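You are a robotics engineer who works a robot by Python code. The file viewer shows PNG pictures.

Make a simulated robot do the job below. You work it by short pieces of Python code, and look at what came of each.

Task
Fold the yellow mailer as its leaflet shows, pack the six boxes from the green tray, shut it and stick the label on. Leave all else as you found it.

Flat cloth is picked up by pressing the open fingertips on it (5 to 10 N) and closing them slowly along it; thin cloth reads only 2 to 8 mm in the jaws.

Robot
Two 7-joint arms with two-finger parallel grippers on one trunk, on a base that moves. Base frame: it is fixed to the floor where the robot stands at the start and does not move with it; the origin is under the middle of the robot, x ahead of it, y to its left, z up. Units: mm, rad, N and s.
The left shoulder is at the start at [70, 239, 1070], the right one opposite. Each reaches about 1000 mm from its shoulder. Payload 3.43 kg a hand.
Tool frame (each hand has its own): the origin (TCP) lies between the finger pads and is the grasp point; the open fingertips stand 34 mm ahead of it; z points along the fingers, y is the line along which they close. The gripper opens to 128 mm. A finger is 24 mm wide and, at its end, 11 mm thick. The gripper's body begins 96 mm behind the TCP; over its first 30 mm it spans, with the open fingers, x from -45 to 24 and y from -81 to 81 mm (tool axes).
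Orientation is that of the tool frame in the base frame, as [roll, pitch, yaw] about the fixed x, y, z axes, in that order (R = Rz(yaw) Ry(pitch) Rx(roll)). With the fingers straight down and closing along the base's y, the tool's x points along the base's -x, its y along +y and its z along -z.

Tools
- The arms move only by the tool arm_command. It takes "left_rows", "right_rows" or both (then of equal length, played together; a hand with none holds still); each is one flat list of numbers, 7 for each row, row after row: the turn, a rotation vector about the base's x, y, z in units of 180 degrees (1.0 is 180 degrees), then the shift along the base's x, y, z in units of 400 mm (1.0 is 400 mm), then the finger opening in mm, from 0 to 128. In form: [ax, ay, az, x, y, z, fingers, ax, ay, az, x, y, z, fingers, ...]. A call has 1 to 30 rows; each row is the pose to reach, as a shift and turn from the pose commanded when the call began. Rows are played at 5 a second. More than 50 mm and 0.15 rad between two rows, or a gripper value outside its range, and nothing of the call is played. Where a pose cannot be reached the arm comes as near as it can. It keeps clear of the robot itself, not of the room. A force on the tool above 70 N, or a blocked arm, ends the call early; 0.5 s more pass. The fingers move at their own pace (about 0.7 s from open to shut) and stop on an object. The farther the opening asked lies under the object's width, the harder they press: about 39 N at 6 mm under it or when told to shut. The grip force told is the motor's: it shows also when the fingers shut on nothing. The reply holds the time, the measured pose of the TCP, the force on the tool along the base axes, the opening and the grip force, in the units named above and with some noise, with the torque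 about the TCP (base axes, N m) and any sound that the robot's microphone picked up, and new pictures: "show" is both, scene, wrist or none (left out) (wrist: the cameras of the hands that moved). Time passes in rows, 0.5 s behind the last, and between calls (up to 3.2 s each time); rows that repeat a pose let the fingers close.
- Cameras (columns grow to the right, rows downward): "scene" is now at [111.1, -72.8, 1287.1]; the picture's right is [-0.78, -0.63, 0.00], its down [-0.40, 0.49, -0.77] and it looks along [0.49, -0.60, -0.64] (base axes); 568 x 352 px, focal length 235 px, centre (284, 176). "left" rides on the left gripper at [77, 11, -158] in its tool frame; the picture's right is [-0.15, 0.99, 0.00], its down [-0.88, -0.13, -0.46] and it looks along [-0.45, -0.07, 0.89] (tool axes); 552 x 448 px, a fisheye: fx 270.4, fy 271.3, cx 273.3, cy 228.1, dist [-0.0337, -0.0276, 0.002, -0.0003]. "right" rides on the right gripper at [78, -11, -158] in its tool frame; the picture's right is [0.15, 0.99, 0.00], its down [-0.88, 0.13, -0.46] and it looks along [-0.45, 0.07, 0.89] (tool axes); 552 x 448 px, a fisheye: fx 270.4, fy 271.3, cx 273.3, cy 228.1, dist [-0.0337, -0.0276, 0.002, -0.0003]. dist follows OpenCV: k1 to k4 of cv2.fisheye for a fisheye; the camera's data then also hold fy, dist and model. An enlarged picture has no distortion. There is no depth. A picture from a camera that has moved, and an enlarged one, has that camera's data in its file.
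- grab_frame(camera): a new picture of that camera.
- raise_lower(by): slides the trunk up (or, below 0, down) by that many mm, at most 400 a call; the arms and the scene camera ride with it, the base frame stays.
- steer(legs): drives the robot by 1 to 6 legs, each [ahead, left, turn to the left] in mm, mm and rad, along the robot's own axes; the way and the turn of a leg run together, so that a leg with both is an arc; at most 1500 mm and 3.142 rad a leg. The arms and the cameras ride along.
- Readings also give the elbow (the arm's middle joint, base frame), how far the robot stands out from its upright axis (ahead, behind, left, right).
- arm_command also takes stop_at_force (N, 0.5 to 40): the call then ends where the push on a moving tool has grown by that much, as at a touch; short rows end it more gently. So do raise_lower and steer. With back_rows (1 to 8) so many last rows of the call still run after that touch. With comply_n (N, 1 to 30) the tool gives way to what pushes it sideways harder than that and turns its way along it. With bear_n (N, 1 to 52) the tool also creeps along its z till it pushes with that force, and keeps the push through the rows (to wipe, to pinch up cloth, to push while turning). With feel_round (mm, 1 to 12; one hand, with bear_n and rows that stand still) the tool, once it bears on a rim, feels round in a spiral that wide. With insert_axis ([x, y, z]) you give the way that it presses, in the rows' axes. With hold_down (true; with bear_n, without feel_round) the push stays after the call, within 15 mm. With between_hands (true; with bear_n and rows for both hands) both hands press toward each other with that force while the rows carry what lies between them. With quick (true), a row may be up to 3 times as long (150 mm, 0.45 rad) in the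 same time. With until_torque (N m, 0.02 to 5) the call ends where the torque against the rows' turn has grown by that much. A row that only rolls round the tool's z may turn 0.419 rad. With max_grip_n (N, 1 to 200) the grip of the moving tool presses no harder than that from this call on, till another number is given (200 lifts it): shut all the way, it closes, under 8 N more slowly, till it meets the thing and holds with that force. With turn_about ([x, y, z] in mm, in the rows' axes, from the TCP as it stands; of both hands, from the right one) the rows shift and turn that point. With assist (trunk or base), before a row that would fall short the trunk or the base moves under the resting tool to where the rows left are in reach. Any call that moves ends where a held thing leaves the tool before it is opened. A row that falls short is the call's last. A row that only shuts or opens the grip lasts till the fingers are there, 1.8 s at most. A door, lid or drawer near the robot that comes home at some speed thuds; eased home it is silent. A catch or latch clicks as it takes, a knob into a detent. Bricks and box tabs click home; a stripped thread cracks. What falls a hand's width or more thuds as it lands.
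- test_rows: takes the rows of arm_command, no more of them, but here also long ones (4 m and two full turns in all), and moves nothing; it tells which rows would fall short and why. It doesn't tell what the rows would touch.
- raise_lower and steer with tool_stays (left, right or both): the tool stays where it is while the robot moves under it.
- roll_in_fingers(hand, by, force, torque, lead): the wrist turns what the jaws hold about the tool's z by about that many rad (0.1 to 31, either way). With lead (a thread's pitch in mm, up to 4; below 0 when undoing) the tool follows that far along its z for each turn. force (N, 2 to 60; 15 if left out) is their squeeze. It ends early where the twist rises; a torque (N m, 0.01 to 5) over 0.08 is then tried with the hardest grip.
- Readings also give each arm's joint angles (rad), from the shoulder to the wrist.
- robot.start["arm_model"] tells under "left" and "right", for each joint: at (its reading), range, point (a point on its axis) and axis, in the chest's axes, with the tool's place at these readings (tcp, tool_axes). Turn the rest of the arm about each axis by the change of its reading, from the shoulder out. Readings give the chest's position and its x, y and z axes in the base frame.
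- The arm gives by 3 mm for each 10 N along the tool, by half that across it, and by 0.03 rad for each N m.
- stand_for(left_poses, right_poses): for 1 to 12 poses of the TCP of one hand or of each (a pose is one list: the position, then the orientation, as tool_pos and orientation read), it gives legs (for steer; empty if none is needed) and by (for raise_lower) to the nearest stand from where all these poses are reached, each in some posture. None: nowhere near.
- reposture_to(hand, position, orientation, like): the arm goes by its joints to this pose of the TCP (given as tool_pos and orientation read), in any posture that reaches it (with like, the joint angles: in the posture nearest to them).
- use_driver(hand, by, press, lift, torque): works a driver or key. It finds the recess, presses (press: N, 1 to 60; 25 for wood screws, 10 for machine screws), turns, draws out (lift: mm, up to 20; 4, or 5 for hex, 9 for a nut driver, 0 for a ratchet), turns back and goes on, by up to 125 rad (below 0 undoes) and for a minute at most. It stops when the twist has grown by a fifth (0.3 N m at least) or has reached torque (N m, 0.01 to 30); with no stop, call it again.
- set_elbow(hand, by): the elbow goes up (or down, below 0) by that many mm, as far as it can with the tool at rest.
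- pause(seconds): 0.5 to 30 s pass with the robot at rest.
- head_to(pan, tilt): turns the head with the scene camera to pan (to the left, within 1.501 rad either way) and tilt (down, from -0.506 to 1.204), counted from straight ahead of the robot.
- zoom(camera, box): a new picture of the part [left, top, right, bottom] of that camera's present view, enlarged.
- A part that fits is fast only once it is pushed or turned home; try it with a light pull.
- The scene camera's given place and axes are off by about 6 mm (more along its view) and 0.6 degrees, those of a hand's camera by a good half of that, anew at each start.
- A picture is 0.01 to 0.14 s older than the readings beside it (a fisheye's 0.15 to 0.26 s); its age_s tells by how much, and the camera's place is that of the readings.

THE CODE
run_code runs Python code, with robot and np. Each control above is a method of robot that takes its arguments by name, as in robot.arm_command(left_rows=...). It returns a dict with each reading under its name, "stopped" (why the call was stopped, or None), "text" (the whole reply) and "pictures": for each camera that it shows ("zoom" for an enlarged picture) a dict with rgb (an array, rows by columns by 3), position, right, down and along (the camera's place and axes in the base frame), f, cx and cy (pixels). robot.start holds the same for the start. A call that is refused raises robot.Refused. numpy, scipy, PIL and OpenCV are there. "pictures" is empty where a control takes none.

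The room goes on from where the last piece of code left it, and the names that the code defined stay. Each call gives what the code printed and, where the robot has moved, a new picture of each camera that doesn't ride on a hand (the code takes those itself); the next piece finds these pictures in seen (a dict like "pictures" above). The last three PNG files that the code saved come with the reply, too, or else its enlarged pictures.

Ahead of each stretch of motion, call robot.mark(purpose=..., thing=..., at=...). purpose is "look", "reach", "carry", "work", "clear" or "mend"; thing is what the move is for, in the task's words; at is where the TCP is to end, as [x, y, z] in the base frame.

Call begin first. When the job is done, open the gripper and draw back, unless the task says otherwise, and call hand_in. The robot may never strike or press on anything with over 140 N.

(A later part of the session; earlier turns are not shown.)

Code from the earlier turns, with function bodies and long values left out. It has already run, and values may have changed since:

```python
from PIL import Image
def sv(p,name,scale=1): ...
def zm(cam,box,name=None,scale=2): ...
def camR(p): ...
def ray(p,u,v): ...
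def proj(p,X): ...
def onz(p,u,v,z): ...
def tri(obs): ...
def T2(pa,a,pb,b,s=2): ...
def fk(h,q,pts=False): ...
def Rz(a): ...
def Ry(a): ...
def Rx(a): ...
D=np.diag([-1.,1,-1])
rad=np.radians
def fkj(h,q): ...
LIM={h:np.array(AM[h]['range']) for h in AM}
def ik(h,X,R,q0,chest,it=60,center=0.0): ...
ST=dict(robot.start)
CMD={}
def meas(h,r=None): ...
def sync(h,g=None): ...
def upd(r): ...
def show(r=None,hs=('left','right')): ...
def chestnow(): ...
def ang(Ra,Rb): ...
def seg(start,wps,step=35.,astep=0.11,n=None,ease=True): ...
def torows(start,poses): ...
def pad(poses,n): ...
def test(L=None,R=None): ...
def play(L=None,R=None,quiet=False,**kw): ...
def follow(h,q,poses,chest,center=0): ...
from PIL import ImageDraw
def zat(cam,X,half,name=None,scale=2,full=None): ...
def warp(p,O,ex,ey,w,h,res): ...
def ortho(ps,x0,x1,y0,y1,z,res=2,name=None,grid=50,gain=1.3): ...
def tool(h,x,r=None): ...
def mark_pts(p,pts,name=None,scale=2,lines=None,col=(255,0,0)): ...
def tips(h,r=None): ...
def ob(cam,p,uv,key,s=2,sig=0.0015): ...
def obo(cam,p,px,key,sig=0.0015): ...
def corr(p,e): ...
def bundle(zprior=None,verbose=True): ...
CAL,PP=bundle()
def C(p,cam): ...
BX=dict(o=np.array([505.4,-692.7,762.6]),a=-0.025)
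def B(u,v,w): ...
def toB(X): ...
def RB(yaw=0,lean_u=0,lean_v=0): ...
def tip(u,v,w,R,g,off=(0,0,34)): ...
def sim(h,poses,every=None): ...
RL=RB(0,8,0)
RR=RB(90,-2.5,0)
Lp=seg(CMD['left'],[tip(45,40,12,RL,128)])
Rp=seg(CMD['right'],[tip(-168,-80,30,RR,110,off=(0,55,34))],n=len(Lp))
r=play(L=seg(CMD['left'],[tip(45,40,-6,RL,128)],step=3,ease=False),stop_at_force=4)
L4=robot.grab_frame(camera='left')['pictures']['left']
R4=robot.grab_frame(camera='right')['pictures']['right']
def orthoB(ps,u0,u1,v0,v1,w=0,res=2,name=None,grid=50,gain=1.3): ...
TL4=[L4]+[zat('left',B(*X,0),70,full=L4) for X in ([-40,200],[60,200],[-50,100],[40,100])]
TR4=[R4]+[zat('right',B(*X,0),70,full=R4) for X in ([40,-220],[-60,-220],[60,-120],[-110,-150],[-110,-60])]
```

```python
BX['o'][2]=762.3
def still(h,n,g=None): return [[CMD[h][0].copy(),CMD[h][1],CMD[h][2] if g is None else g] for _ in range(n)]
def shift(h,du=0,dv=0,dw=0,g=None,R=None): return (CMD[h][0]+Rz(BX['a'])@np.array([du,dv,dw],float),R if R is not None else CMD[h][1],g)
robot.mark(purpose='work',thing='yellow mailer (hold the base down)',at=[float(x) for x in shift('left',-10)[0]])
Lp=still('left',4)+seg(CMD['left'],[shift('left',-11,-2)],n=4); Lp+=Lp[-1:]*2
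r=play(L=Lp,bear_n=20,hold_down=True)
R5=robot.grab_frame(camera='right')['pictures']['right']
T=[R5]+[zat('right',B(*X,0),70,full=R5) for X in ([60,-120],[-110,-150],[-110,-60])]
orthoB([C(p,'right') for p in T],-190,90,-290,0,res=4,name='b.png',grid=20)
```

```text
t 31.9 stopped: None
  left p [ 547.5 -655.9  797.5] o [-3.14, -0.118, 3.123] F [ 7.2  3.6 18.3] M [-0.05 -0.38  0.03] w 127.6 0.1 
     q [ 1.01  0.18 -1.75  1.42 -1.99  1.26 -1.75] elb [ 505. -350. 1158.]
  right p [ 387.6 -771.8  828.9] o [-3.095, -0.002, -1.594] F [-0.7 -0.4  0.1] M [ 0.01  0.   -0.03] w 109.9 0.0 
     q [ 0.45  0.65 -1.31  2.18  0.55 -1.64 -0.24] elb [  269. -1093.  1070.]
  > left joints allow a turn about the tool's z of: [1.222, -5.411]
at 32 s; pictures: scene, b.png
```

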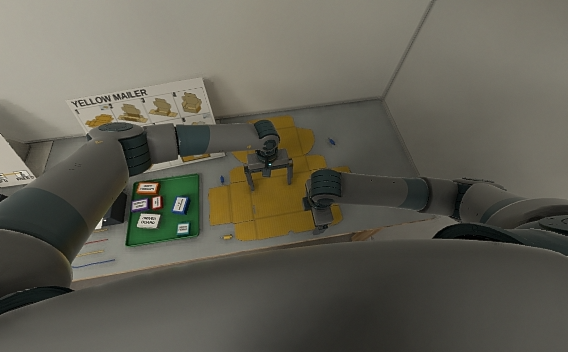

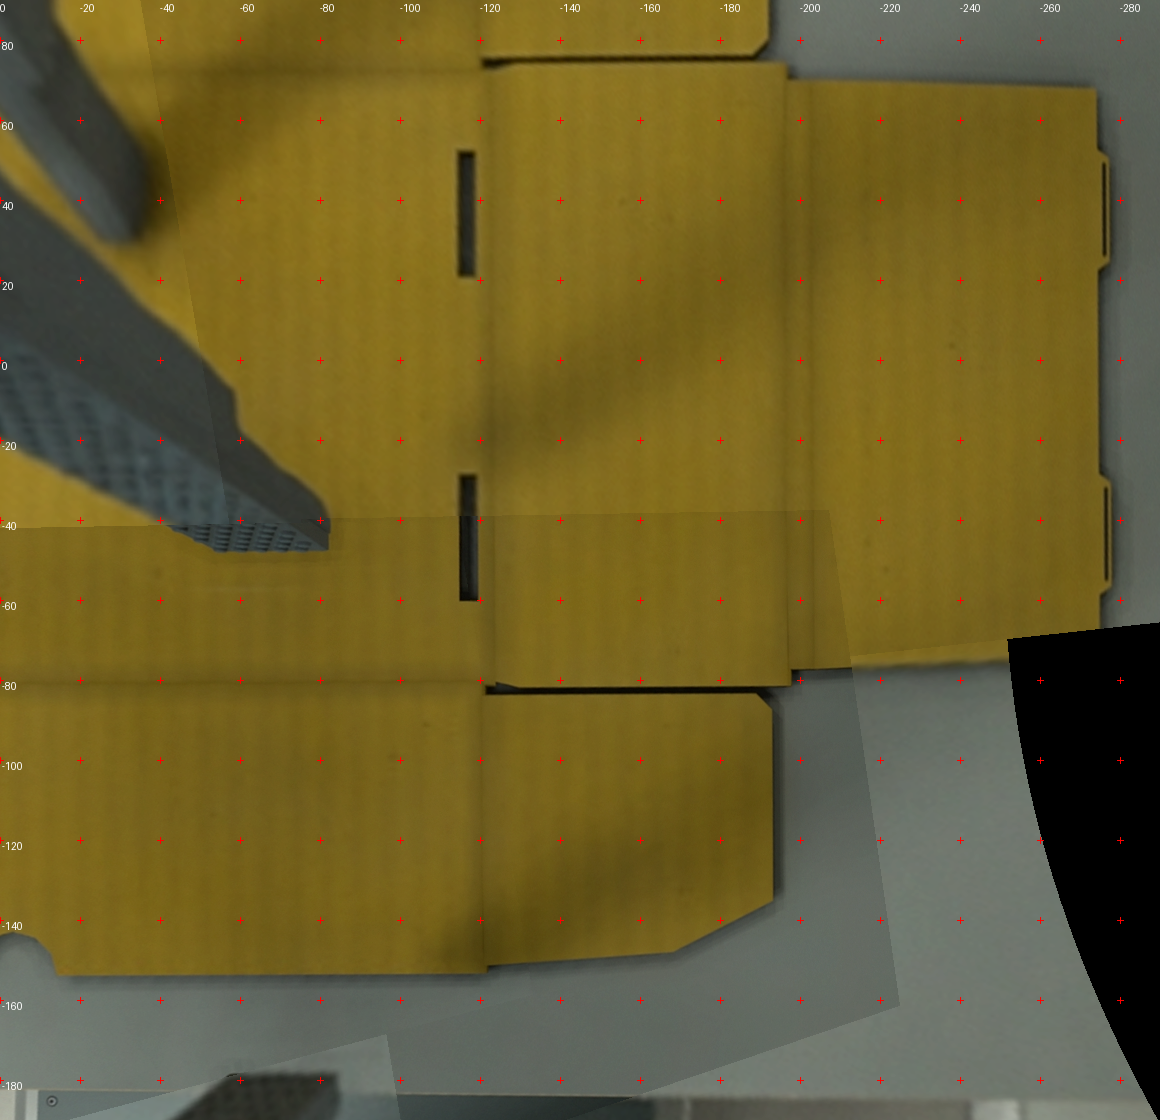

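```python
BX['o']=B(-4.3,-1.8,0); BX['a']+=0.003
RR=RB(90,-2.5,0)
a=tip(-155,-78,3,RR,110,off=(0,55,34)); b=tip(-155,-78,-5,RR,110,off=(0,55,34))
robot.mark(purpose='reach',thing='yellow mailer (front wall edge)',at=[float(x) for x in b[0]])
r=play(R=seg(CMD['right'],[a],n=4),quiet=True)
r=play(R=seg(CMD['right'],[b],step=1.5,ease=False),stop_at_force=2)
print([toB(x).round(1) for x in tips('right')])
z=zat('right',tool('right',[0,55,34]),30,'a.png')
```

```text
t 35.1 stopped: stopped in row 6 (right hand): the force on the tool changed by as much as was asked; the commanded pose now lies on the row's line, as far along as the tool got
  left p [ 547.3 -655.9  797.5] o [-3.14, -0.118, 3.123] F [ 6.4  2.  19.8] M [-0.04 -0.39  0.03] w 127.6 0.1 
     q [ 1.01  0.18 -1.75  1.42 -1.99  1.26 -1.75] elb [ 505. -350. 1158.]
  right p [ 396.3 -772.6  797.1] o [-3.098, -0.003, -1.592] F [-0.3 -0.1 -0.4] M [ 0.02  0.01 -0.03] w 109.9 0.1 
     q [ 0.44  0.63 -1.32  2.08  0.53 -1.55 -0.28] elb [  266. -1086.  1064.]
  > right joints allow a turn about the tool's z of: [3.84, -3.665]
  > stopped in row 6 (right hand): the force on the tool changed by as much as was asked; the commanded pose now lies on the row's line, as far along as the tool got
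[array([-46.6, -68.5,   3.2]), array([-35.7, -68.5,   3.7]), array([-46.6, -92.5,   3.3]), array([-35.6, -92.5,   3.7]), array([-156.4,  -68.6,   -1.6]), array([-167.4,  -68.7,   -2.1]), array([-156.4,  -92.6,   -1.5]), array([-167.4,  -92.7,   -2. ])]
at 35 s; pictures: scene, a.png
```

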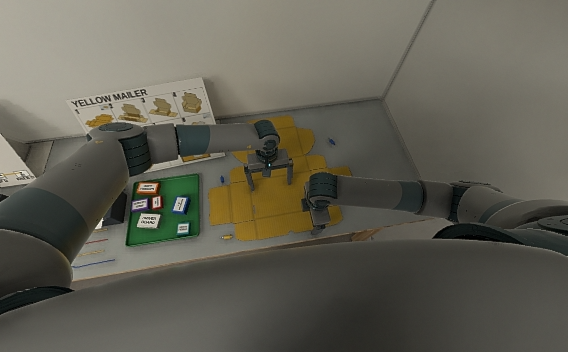

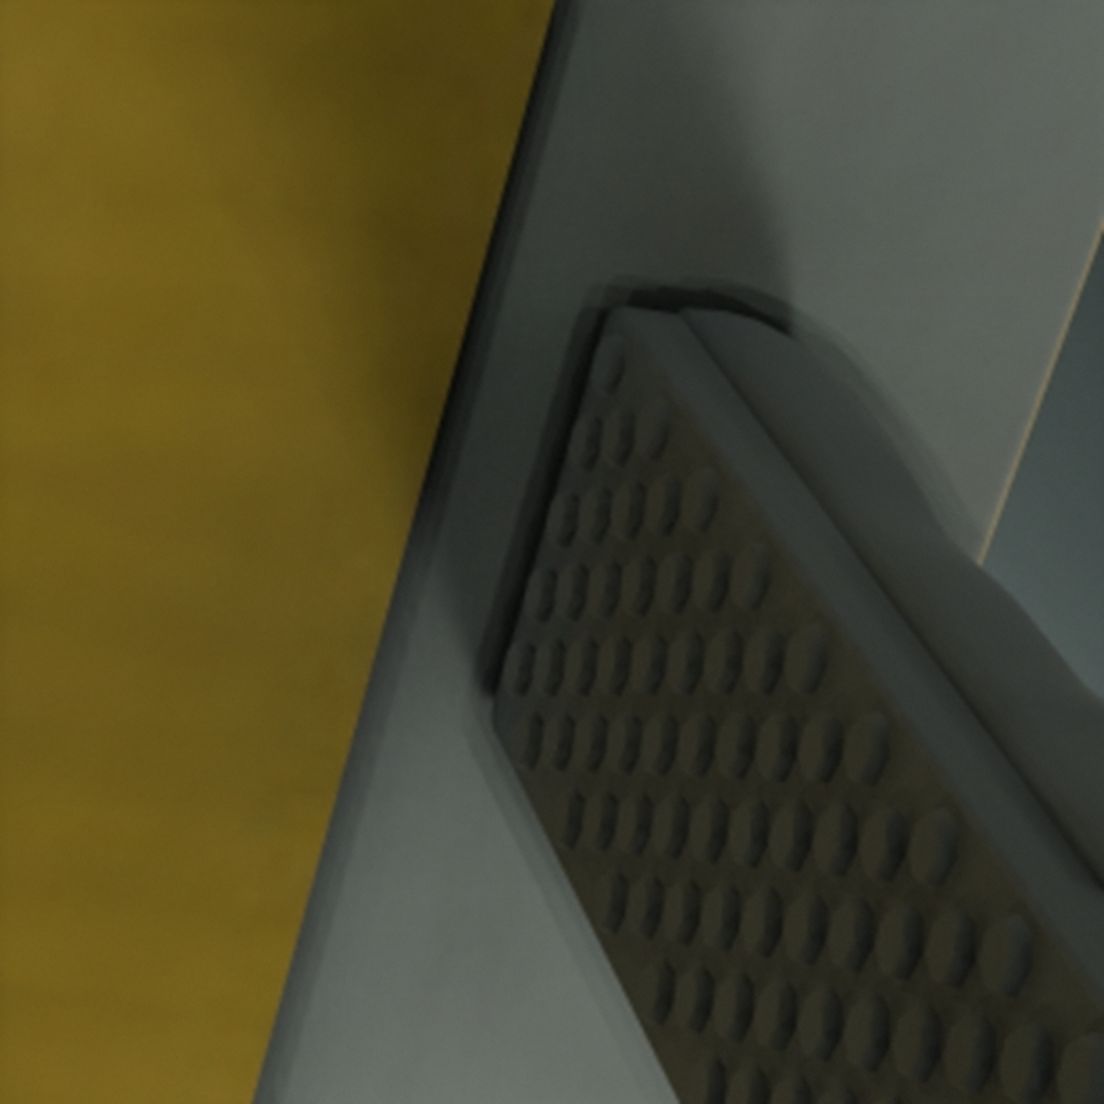

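```python
robot.mark(purpose='work',thing='yellow mailer (fold the front wall up)',at=[float(x) for x in B(-78,-78,90)])
p=shift('right',0,0,-0.6,g=70)
r=play(R=[list(p)]*5,max_grip_n=3)
print([toB(x).round(1) for x in tips('right')])
z=zat('right',tool('right',[0,50,34]),30,'a.png')
```

```text
t 41.0 stopped: None
  left p [ 547.2 -656.   797.5] o [-3.14, -0.118, 3.123] F [ 7.9  2.6 19.4] M [-0.11 -0.36  0.09] w 127.6 0.0 
     q [ 1.01  0.18 -1.75  1.42 -1.98  1.26 -1.75] elb [ 505. -350. 1158.]
  right p [ 393.  -771.9  796.2] o [-3.107, -0.004, -1.59] F [-5.1 -1.3  0.5] M [-0.02  0.2  -0.01] w 91.9 2.1 
     q [ 0.44  0.63 -1.32  2.08  0.54 -1.55 -0.28] elb [  264. -1084.  1064.]
  > right joints allow a turn about the tool's z of: [3.84, -3.665]
[array([-59.3, -67.9,   1.5]), array([-48.3, -67.8,   1.8]), array([-59.2, -91.9,   1.6]), array([-48.2, -91.8,   1.9]), array([-151.1,  -68.1,   -1.7]), array([-162.1,  -68.2,   -2.1]), array([-151. ,  -92.1,   -1.6]), array([-162. ,  -92.2,   -2. ])]
at 41 s; pictures: scene, a.png
```

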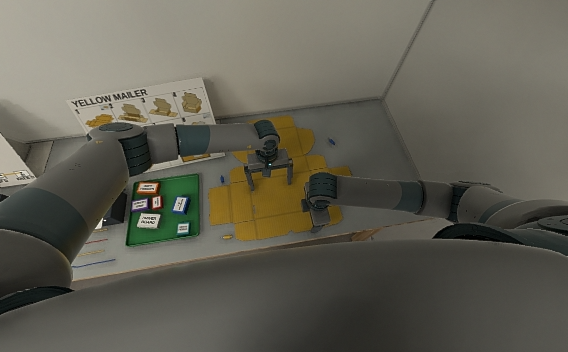

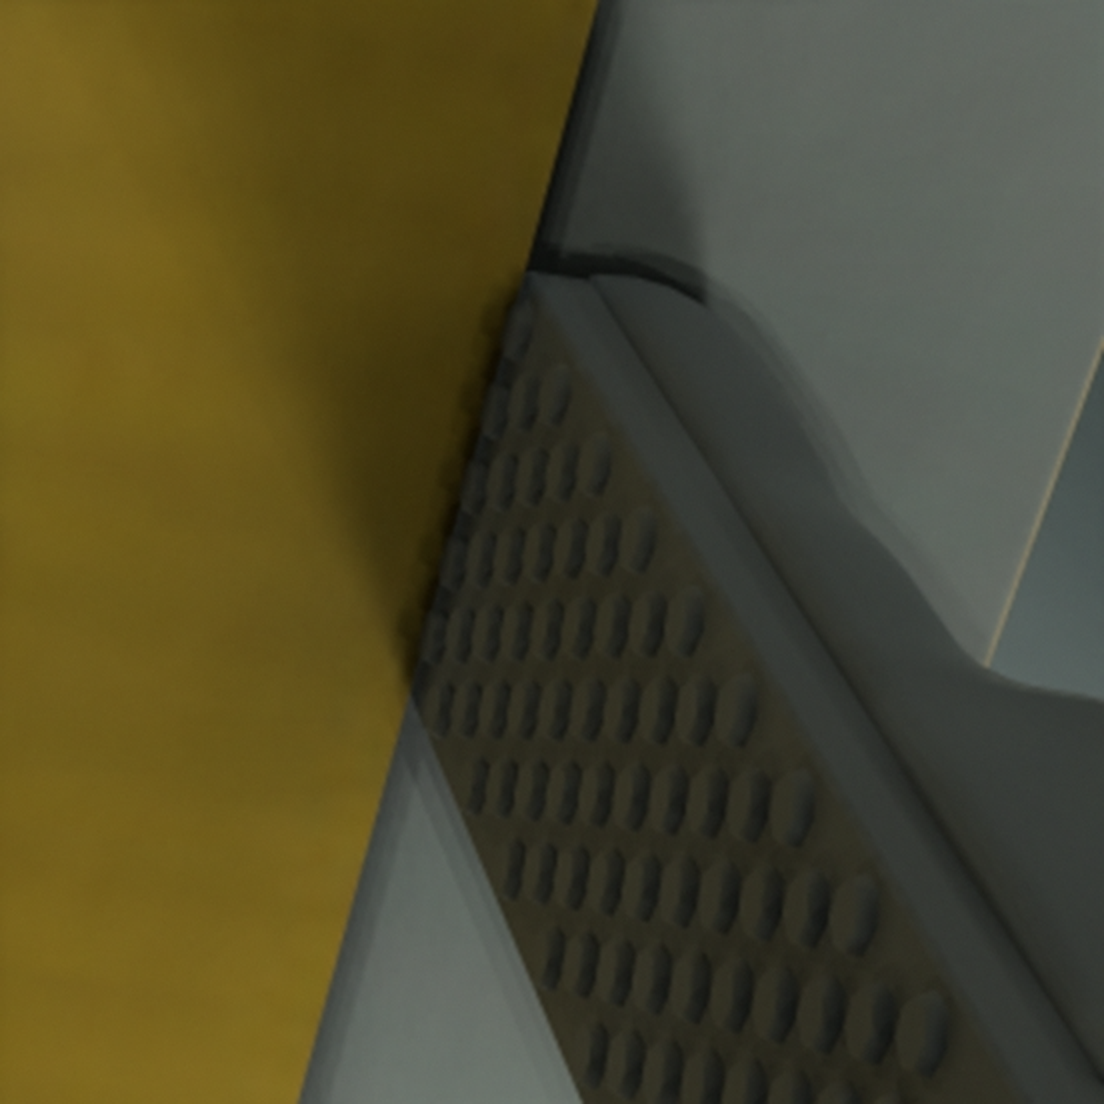

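```python
p0=CMD['right'][0].copy(); Rb=Rz(BX['a'])
def arcF(phi): return p0+Rb@np.array([73.5*(1-np.cos(rad(phi))),0,73.5*np.sin(rad(phi))])
Rp=[[arcF(a),RR,70] for a in (2,6,12,19,25,28)]
r=play(R=Rp+Rp[-1:]*2)
print([toB(x).round(1) for x in tips('right')])
z=zat('right',tool('right',[0,30,34]),90,'a.png')
```

```text
t 45.5 stopped: None
  left p [ 545.9 -655.1  797.7] o [3.14, -0.12, 3.122] F [ 5.9  2.1 18.6] M [-0.04 -0.38  0.1 ] w 127.6 0.0 
     q [ 1.01  0.18 -1.75  1.42 -1.98  1.26 -1.75] elb [ 505. -350. 1158.]
  right p [ 405.6 -774.2  831.9] o [-3.093, -0.001, -1.588] F [ 0.9 -0.3  0.2] M [-0.01 -0.01  0.02] w 72.9 0.0 
     q [ 0.48  0.64 -1.29  2.15  0.58 -1.62 -0.27] elb [  278. -1087.  1072.]
  > right joints allow a turn about the tool's z of: [4.014, -3.665]
[array([-55.7, -69.7,  37.4]), array([-44.7, -69.7,  37.9]), array([-55.6, -93.7,  37.4]), array([-44.6, -93.7,  38. ]), array([-128.5,  -70.1,   33.9]), array([-139.5,  -70.1,   33.3]), array([-128.4,  -94.1,   33.9]), array([-139.4,  -94.1,   33.3])]
at 45 s; pictures: scene, a.png
```

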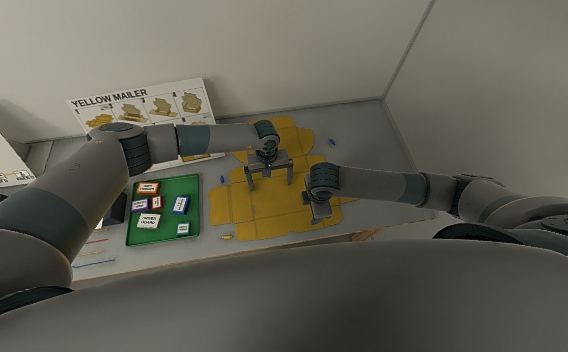

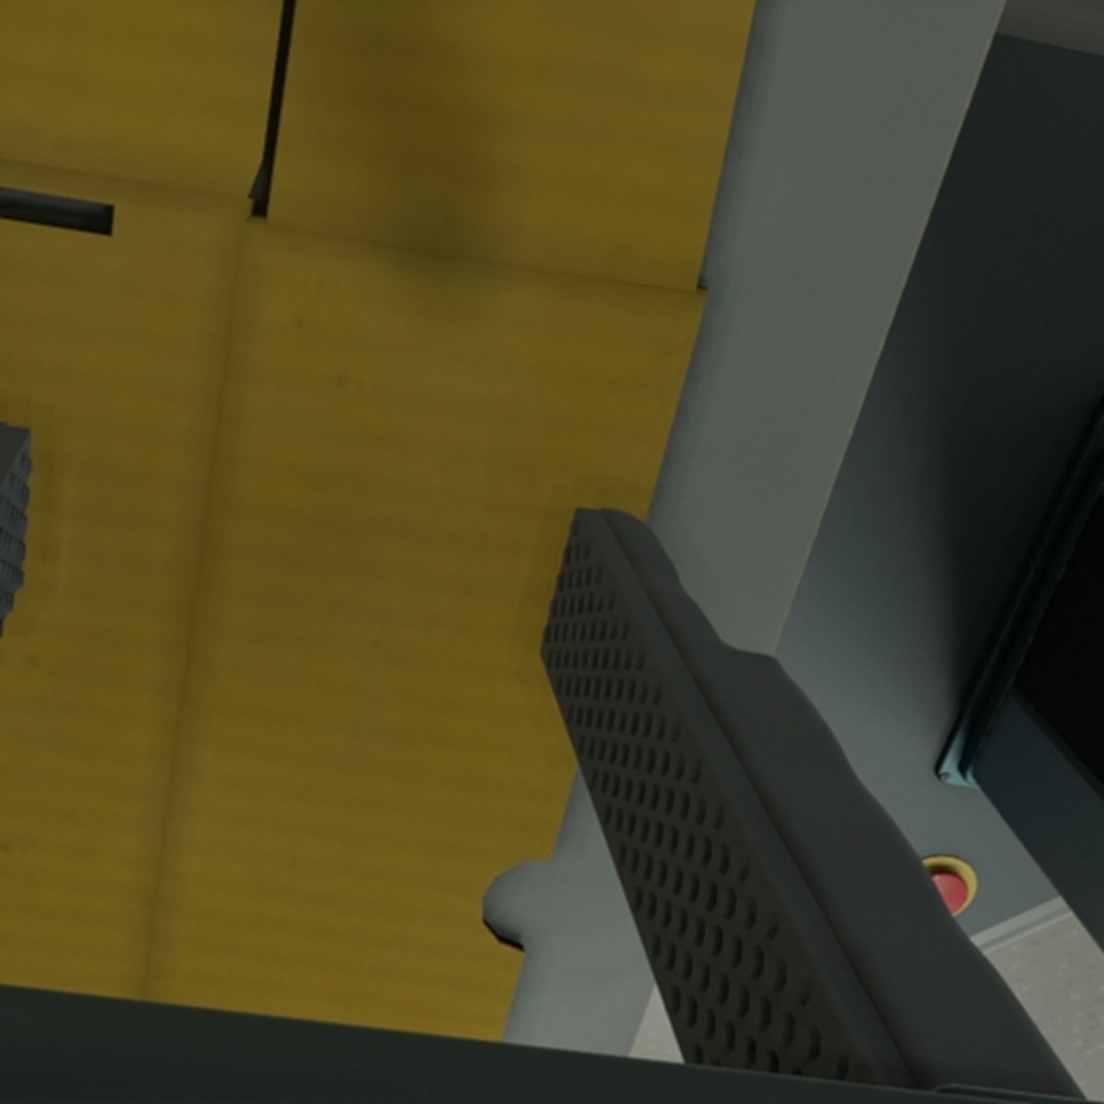

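```python
R6=robot.grab_frame(camera='right')['pictures']['right']
T=[R6]+[zat('right',B(*X,0),70,full=R6) for X in ([60,-120],[-110,-150],[-110,-60])]
orthoB([C(p,'right') for p in T],-190,90,-290,0,res=4,name='b.png',grid=20)
z=zat('left',B(-110,-110,0),45,'a.png')
z=zat('scene',B(-130,100,0),47,'c.png')
```

```text
at 45 s; pictures: b.png, a.png, c.png
```

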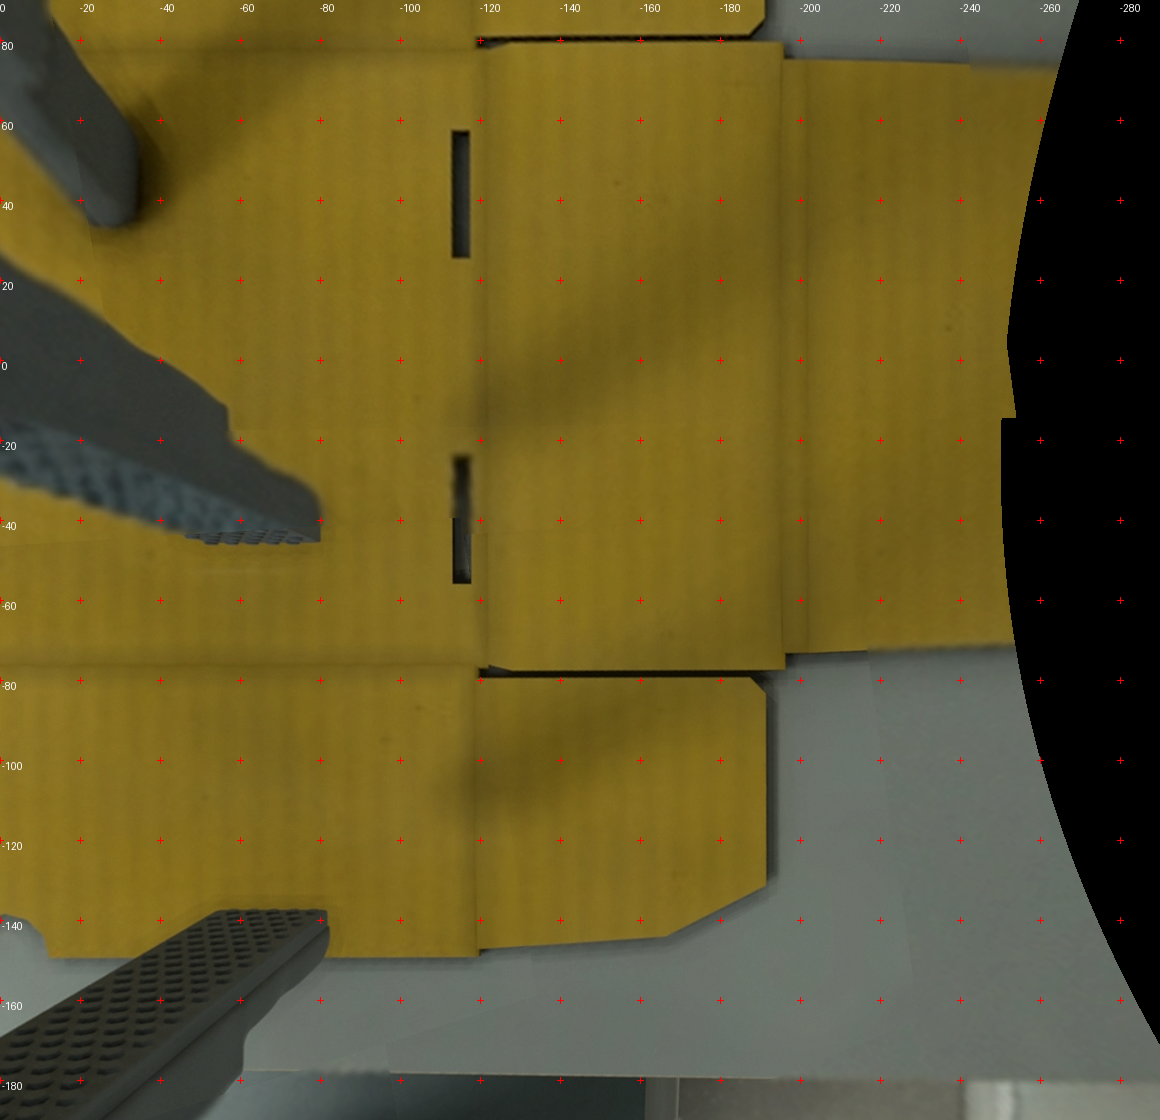

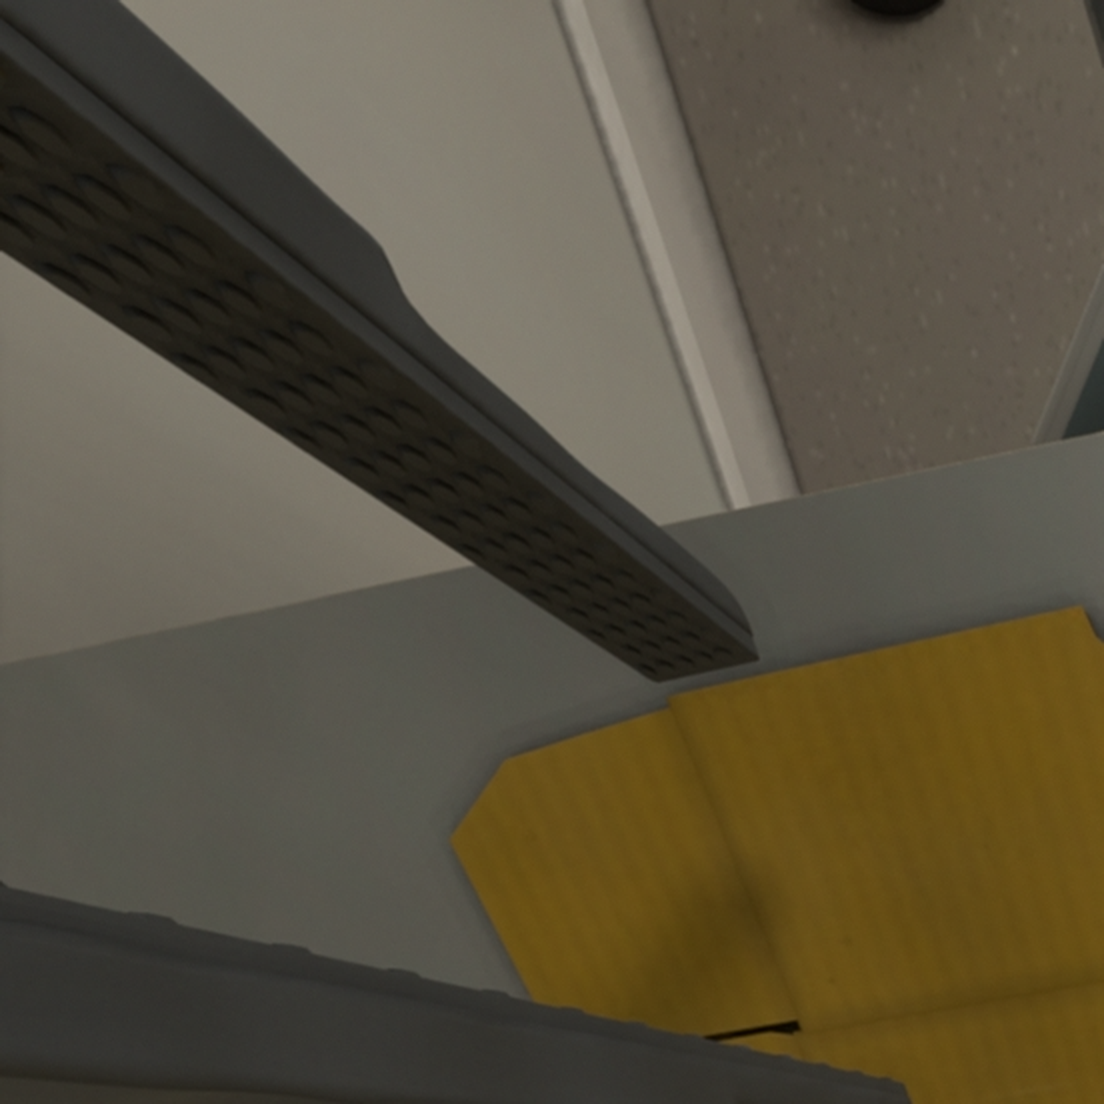

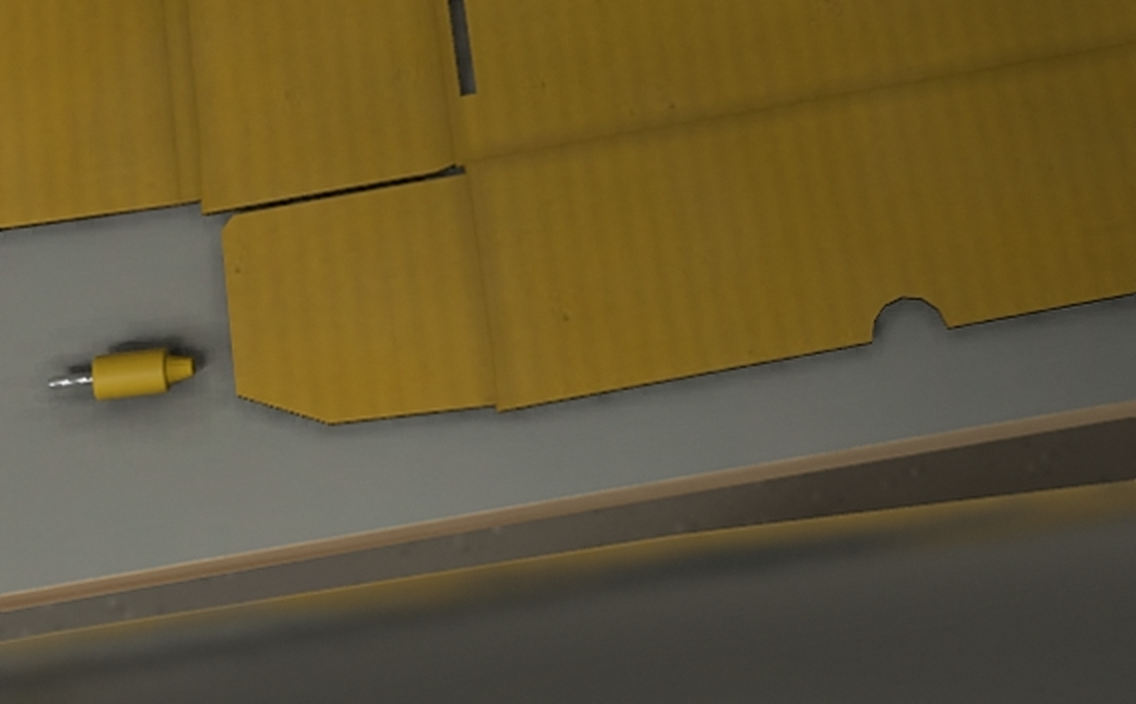

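```python
def brief(r,h='right',off=None):
    X=toB(tool(h,off if off is not None else [0,r[h+'_grip_width']/2,34]))
    print('t',r['time'],h,'tipB',X.round(1),'F_B',(Rz(BX['a']).T@np.array(r[h+'_contact_force'])).round(1),'M',np.array(r[h+'_moment']),'w',r[h+'_grip_width'],r[h+'_grip_force'],r['stopped'] or '',[l for l in r['text'].split('\n') if 'sound' in l or 'click' in l or 'thud' in l])
robot.mark(purpose='mend',thing='yellow mailer (front wall edge, second try)',at=[float(x) for x in B(-100,-78,34)])
r=play(L=still('left',3),bear_n=35,hold_down=True,quiet=True); brief(r,'left')
RR=RB(90,-3,0); of=(0,50,34)
Rp=seg(CMD['right'],[tip(-152,-72,8,RR,100,of),tip(-153.5,-72,-2.6,RR,100,of)],n=6)
r=play(R=Rp+Rp[-1:],max_grip_n=200,quiet=True); brief(r)
Rp=seg(CMD['right'],[tip(-143.5,-72,-2.6,RR,100,of)],n=3)
r=play(R=Rp+Rp[-1:]*2,quiet=True); brief(r)
for w in (1,5):
    p=list(tip(-143.5+w*w/147,-72,w,RR,100,of))
    r=play(R=[p]*2,quiet=True); brief(r)
    if r['right_contact_force'][0]>-3: break
z=zat('right',tool('right',[0,50,34]),30,'a.png')
z=zat('left',B(-110,-110,0),45,'b.png')
```

```text
t 46.2 left tipB [ 39.7 104.1   1.5] F_B [ 4.7  5.1 35.3] M [ 0.   -0.43  0.09] w 127.6 0.0  []
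t 47.7 right tipB [-152.7  -71.9   -0.8] F_B [-0.4 -0.7  2.9] M [0.01 0.24 0.  ] w 99.9 0.1  []
t 48.8 right tipB [-150.3  -70.9   -1.4] F_B [-10.5  -1.    3.6] M [0.   0.55 0.02] w 101.4 5.1  []
t 49.5 right tipB [-150.6  -71.3    2.1] F_B [-10.5  -2.2   0. ] M [0.03 0.34 0.08] w 101.5 5.3  []
t 50.1 right tipB [-150.3  -72.4    2.7] F_B [-10.2  -2.1  -0.7] M [-0.05  0.33  0.06] w 101.4 5.5  []
at 50 s; pictures: scene, a.png, b.png
```

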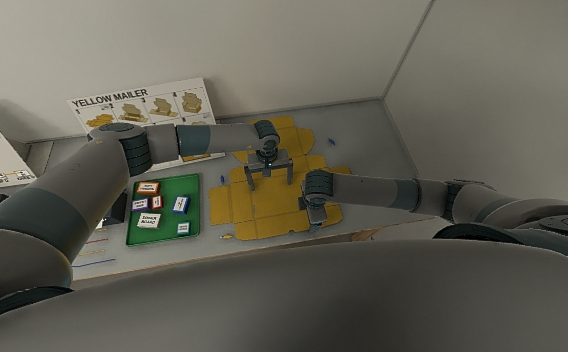

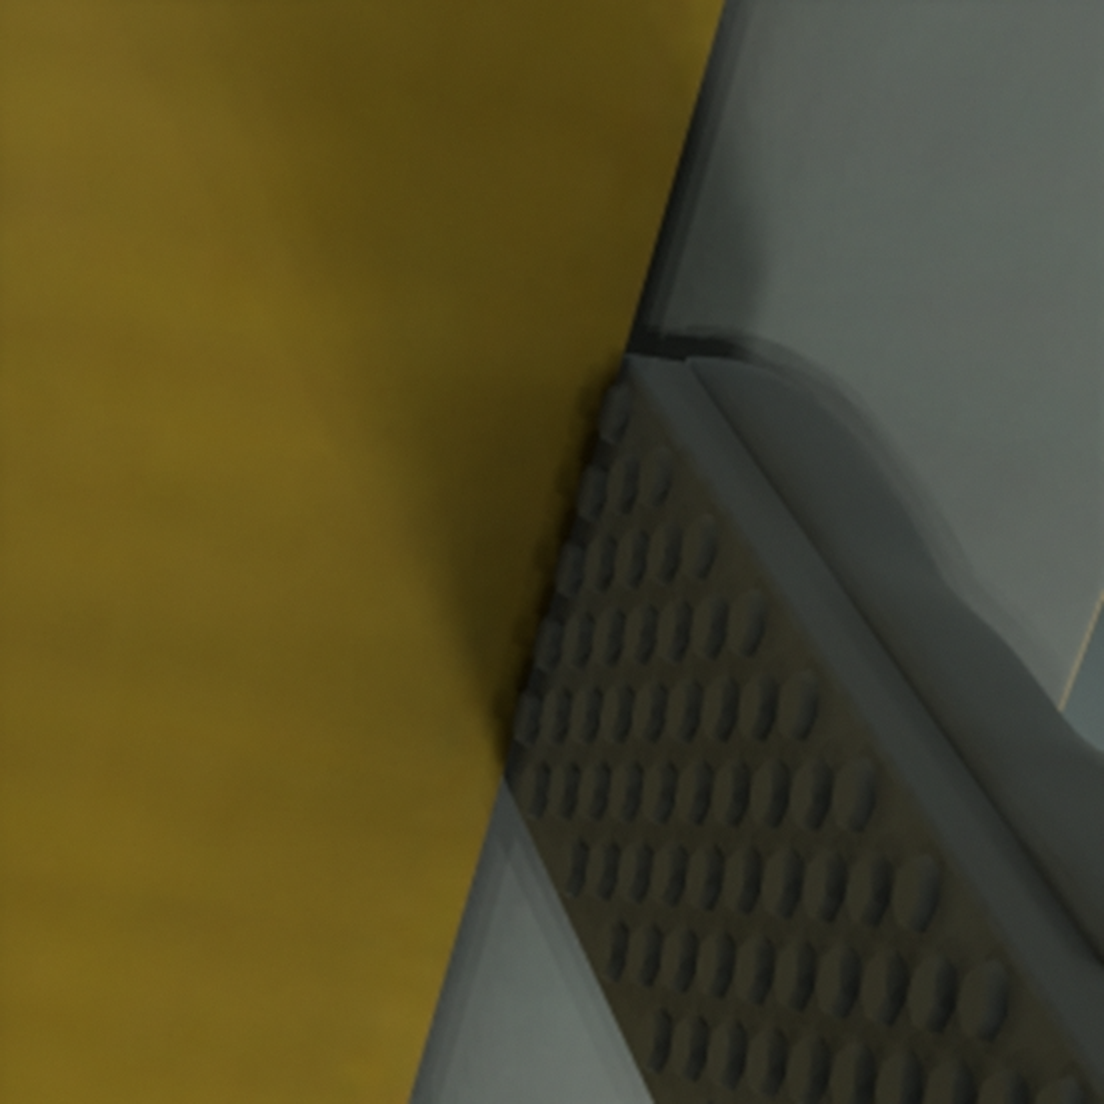

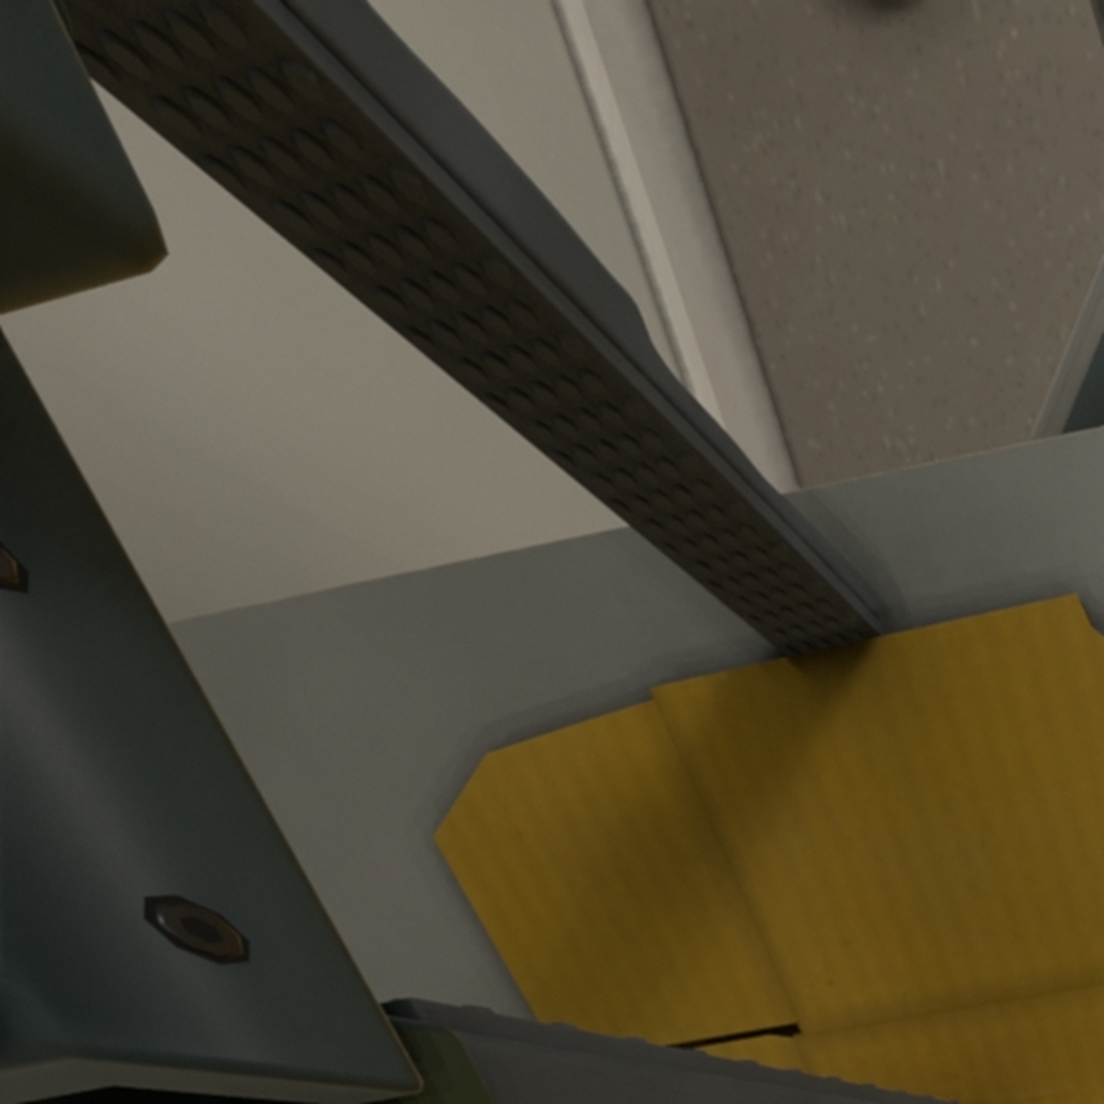

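```python
robot.mark(purpose='work',thing='yellow mailer (fold the front wall up)',at=[float(x) for x in B(-78,-72,90)])
def fa(phi,r_=66.5,R=None,g=100): return list(tip(-77-r_*np.cos(rad(phi)),-72,-1+r_*np.sin(rad(phi))+1,R if R is not None else RR,g,(0,g/2,34)))
for ph in ((8,12),(16,20),(25,30)):
    r=play(R=[fa(a) for a in ph]+[fa(ph[-1])],quiet=True); brief(r)
    if r['right_contact_force'][0]>-3: break
z=zat('right',tool('right',[0,50,34]),60,'a.png')
z=zat('left',B(-110,-110,0),45,'b.png')
```

```text
t 51.0 right tipB [-148.5  -72.    12.2] F_B [-10.8  -1.4  -1.8] M [-0.08  0.33  0.09] w 101.5 5.7  []
t 52.2 right tipB [-138.6  -71.4   22.5] F_B [ 0.1  1.1 -0.1] M [-0.02  0.    0.01] w 100.1 0.1  []
at 52 s; pictures: scene, a.png, b.png
```

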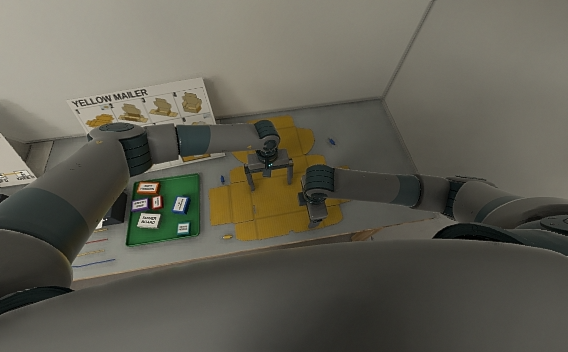

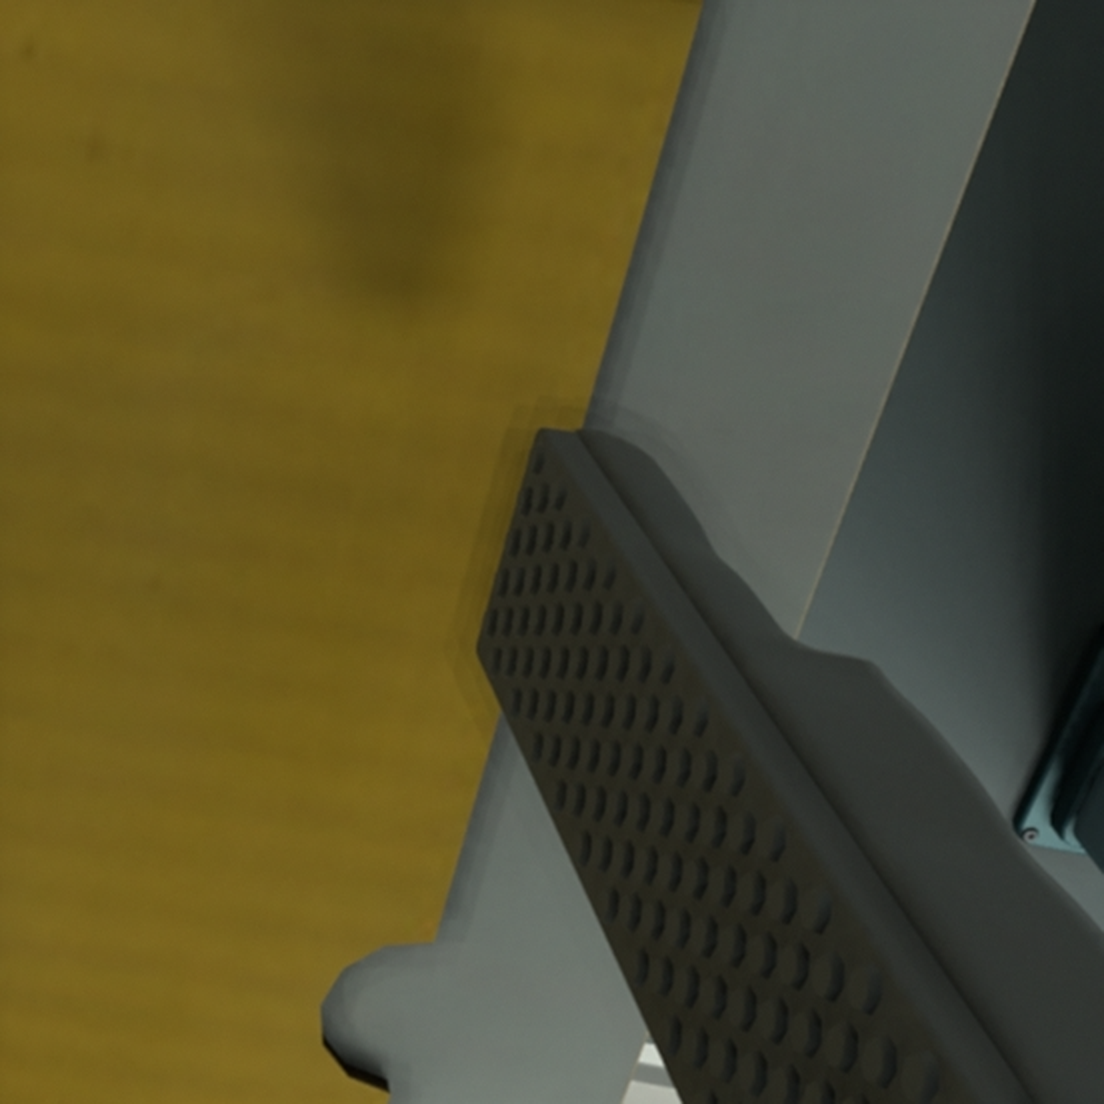

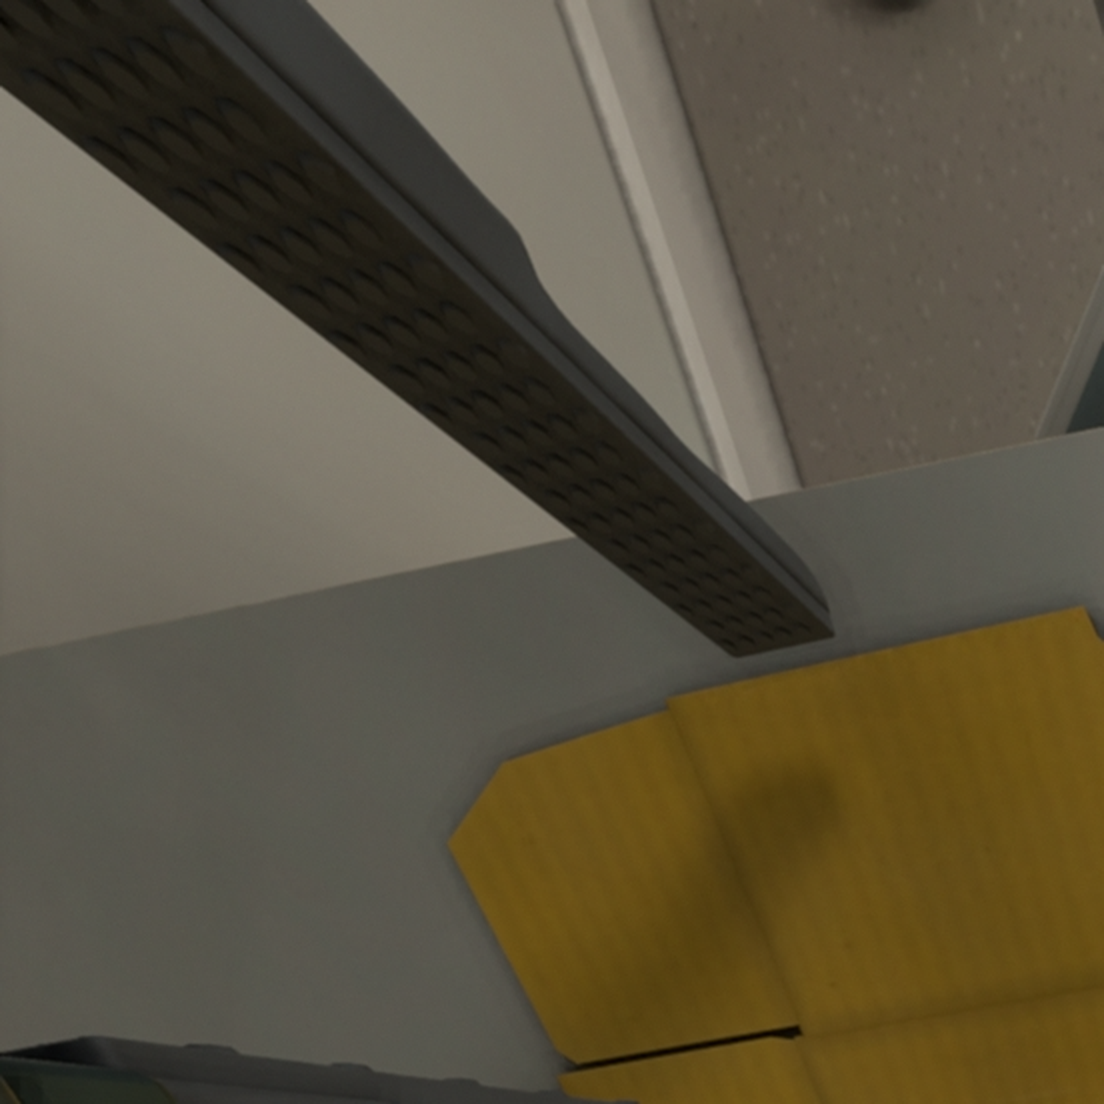

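```python
sync('left')
robot.mark(purpose='work',thing='yellow mailer (slide its front wall over the table edge)',at=[float(x) for x in shift('left',-38)[0]])
Lp=still('left',1)+seg(CMD['left'],[shift('left',-39,-2)],n=8); Lp+=Lp[-1:]
r=play(L=Lp,bear_n=18,hold_down=True)
R7=robot.grab_frame(camera='right')['pictures']['right']
T=[R7]+[zat('right',B(*X,0),70,full=R7) for X in ([20,-120],[-110,-150],[-150,-60])]
orthoB([C(p,'right') for p in T],-210,70,-290,0,res=4,name='b.png',grid=20)
z=zat('scene',B(-60,150,0),80,'c.png')
```

```text
t 54.4 stopped: None
  left p [ 507.9 -657.2  797.2] o [-3.141, -0.123, 3.12] F [ 5.9  0.8 13.8] M [-0.02 -0.33 -0.01] w 127.9 0.1 
     q [ 0.99  0.19 -1.78  1.54 -2.03  1.28 -1.65] elb [ 502. -343. 1152.]
  right p [ 408.5 -764.2  821.1] o [-3.087, -0.004, -1.591] F [0.6 0.2 0.4] M [-0.03  0.01  0.  ] w 100.1 0.0 
     q [ 0.47  0.62 -1.3   2.11  0.56 -1.61 -0.27] elb [  278. -1080.  1066.]
  > left joints allow a turn about the tool's z of: [1.396, -5.236]
at 54 s; pictures: scene, b.png, c.png
```

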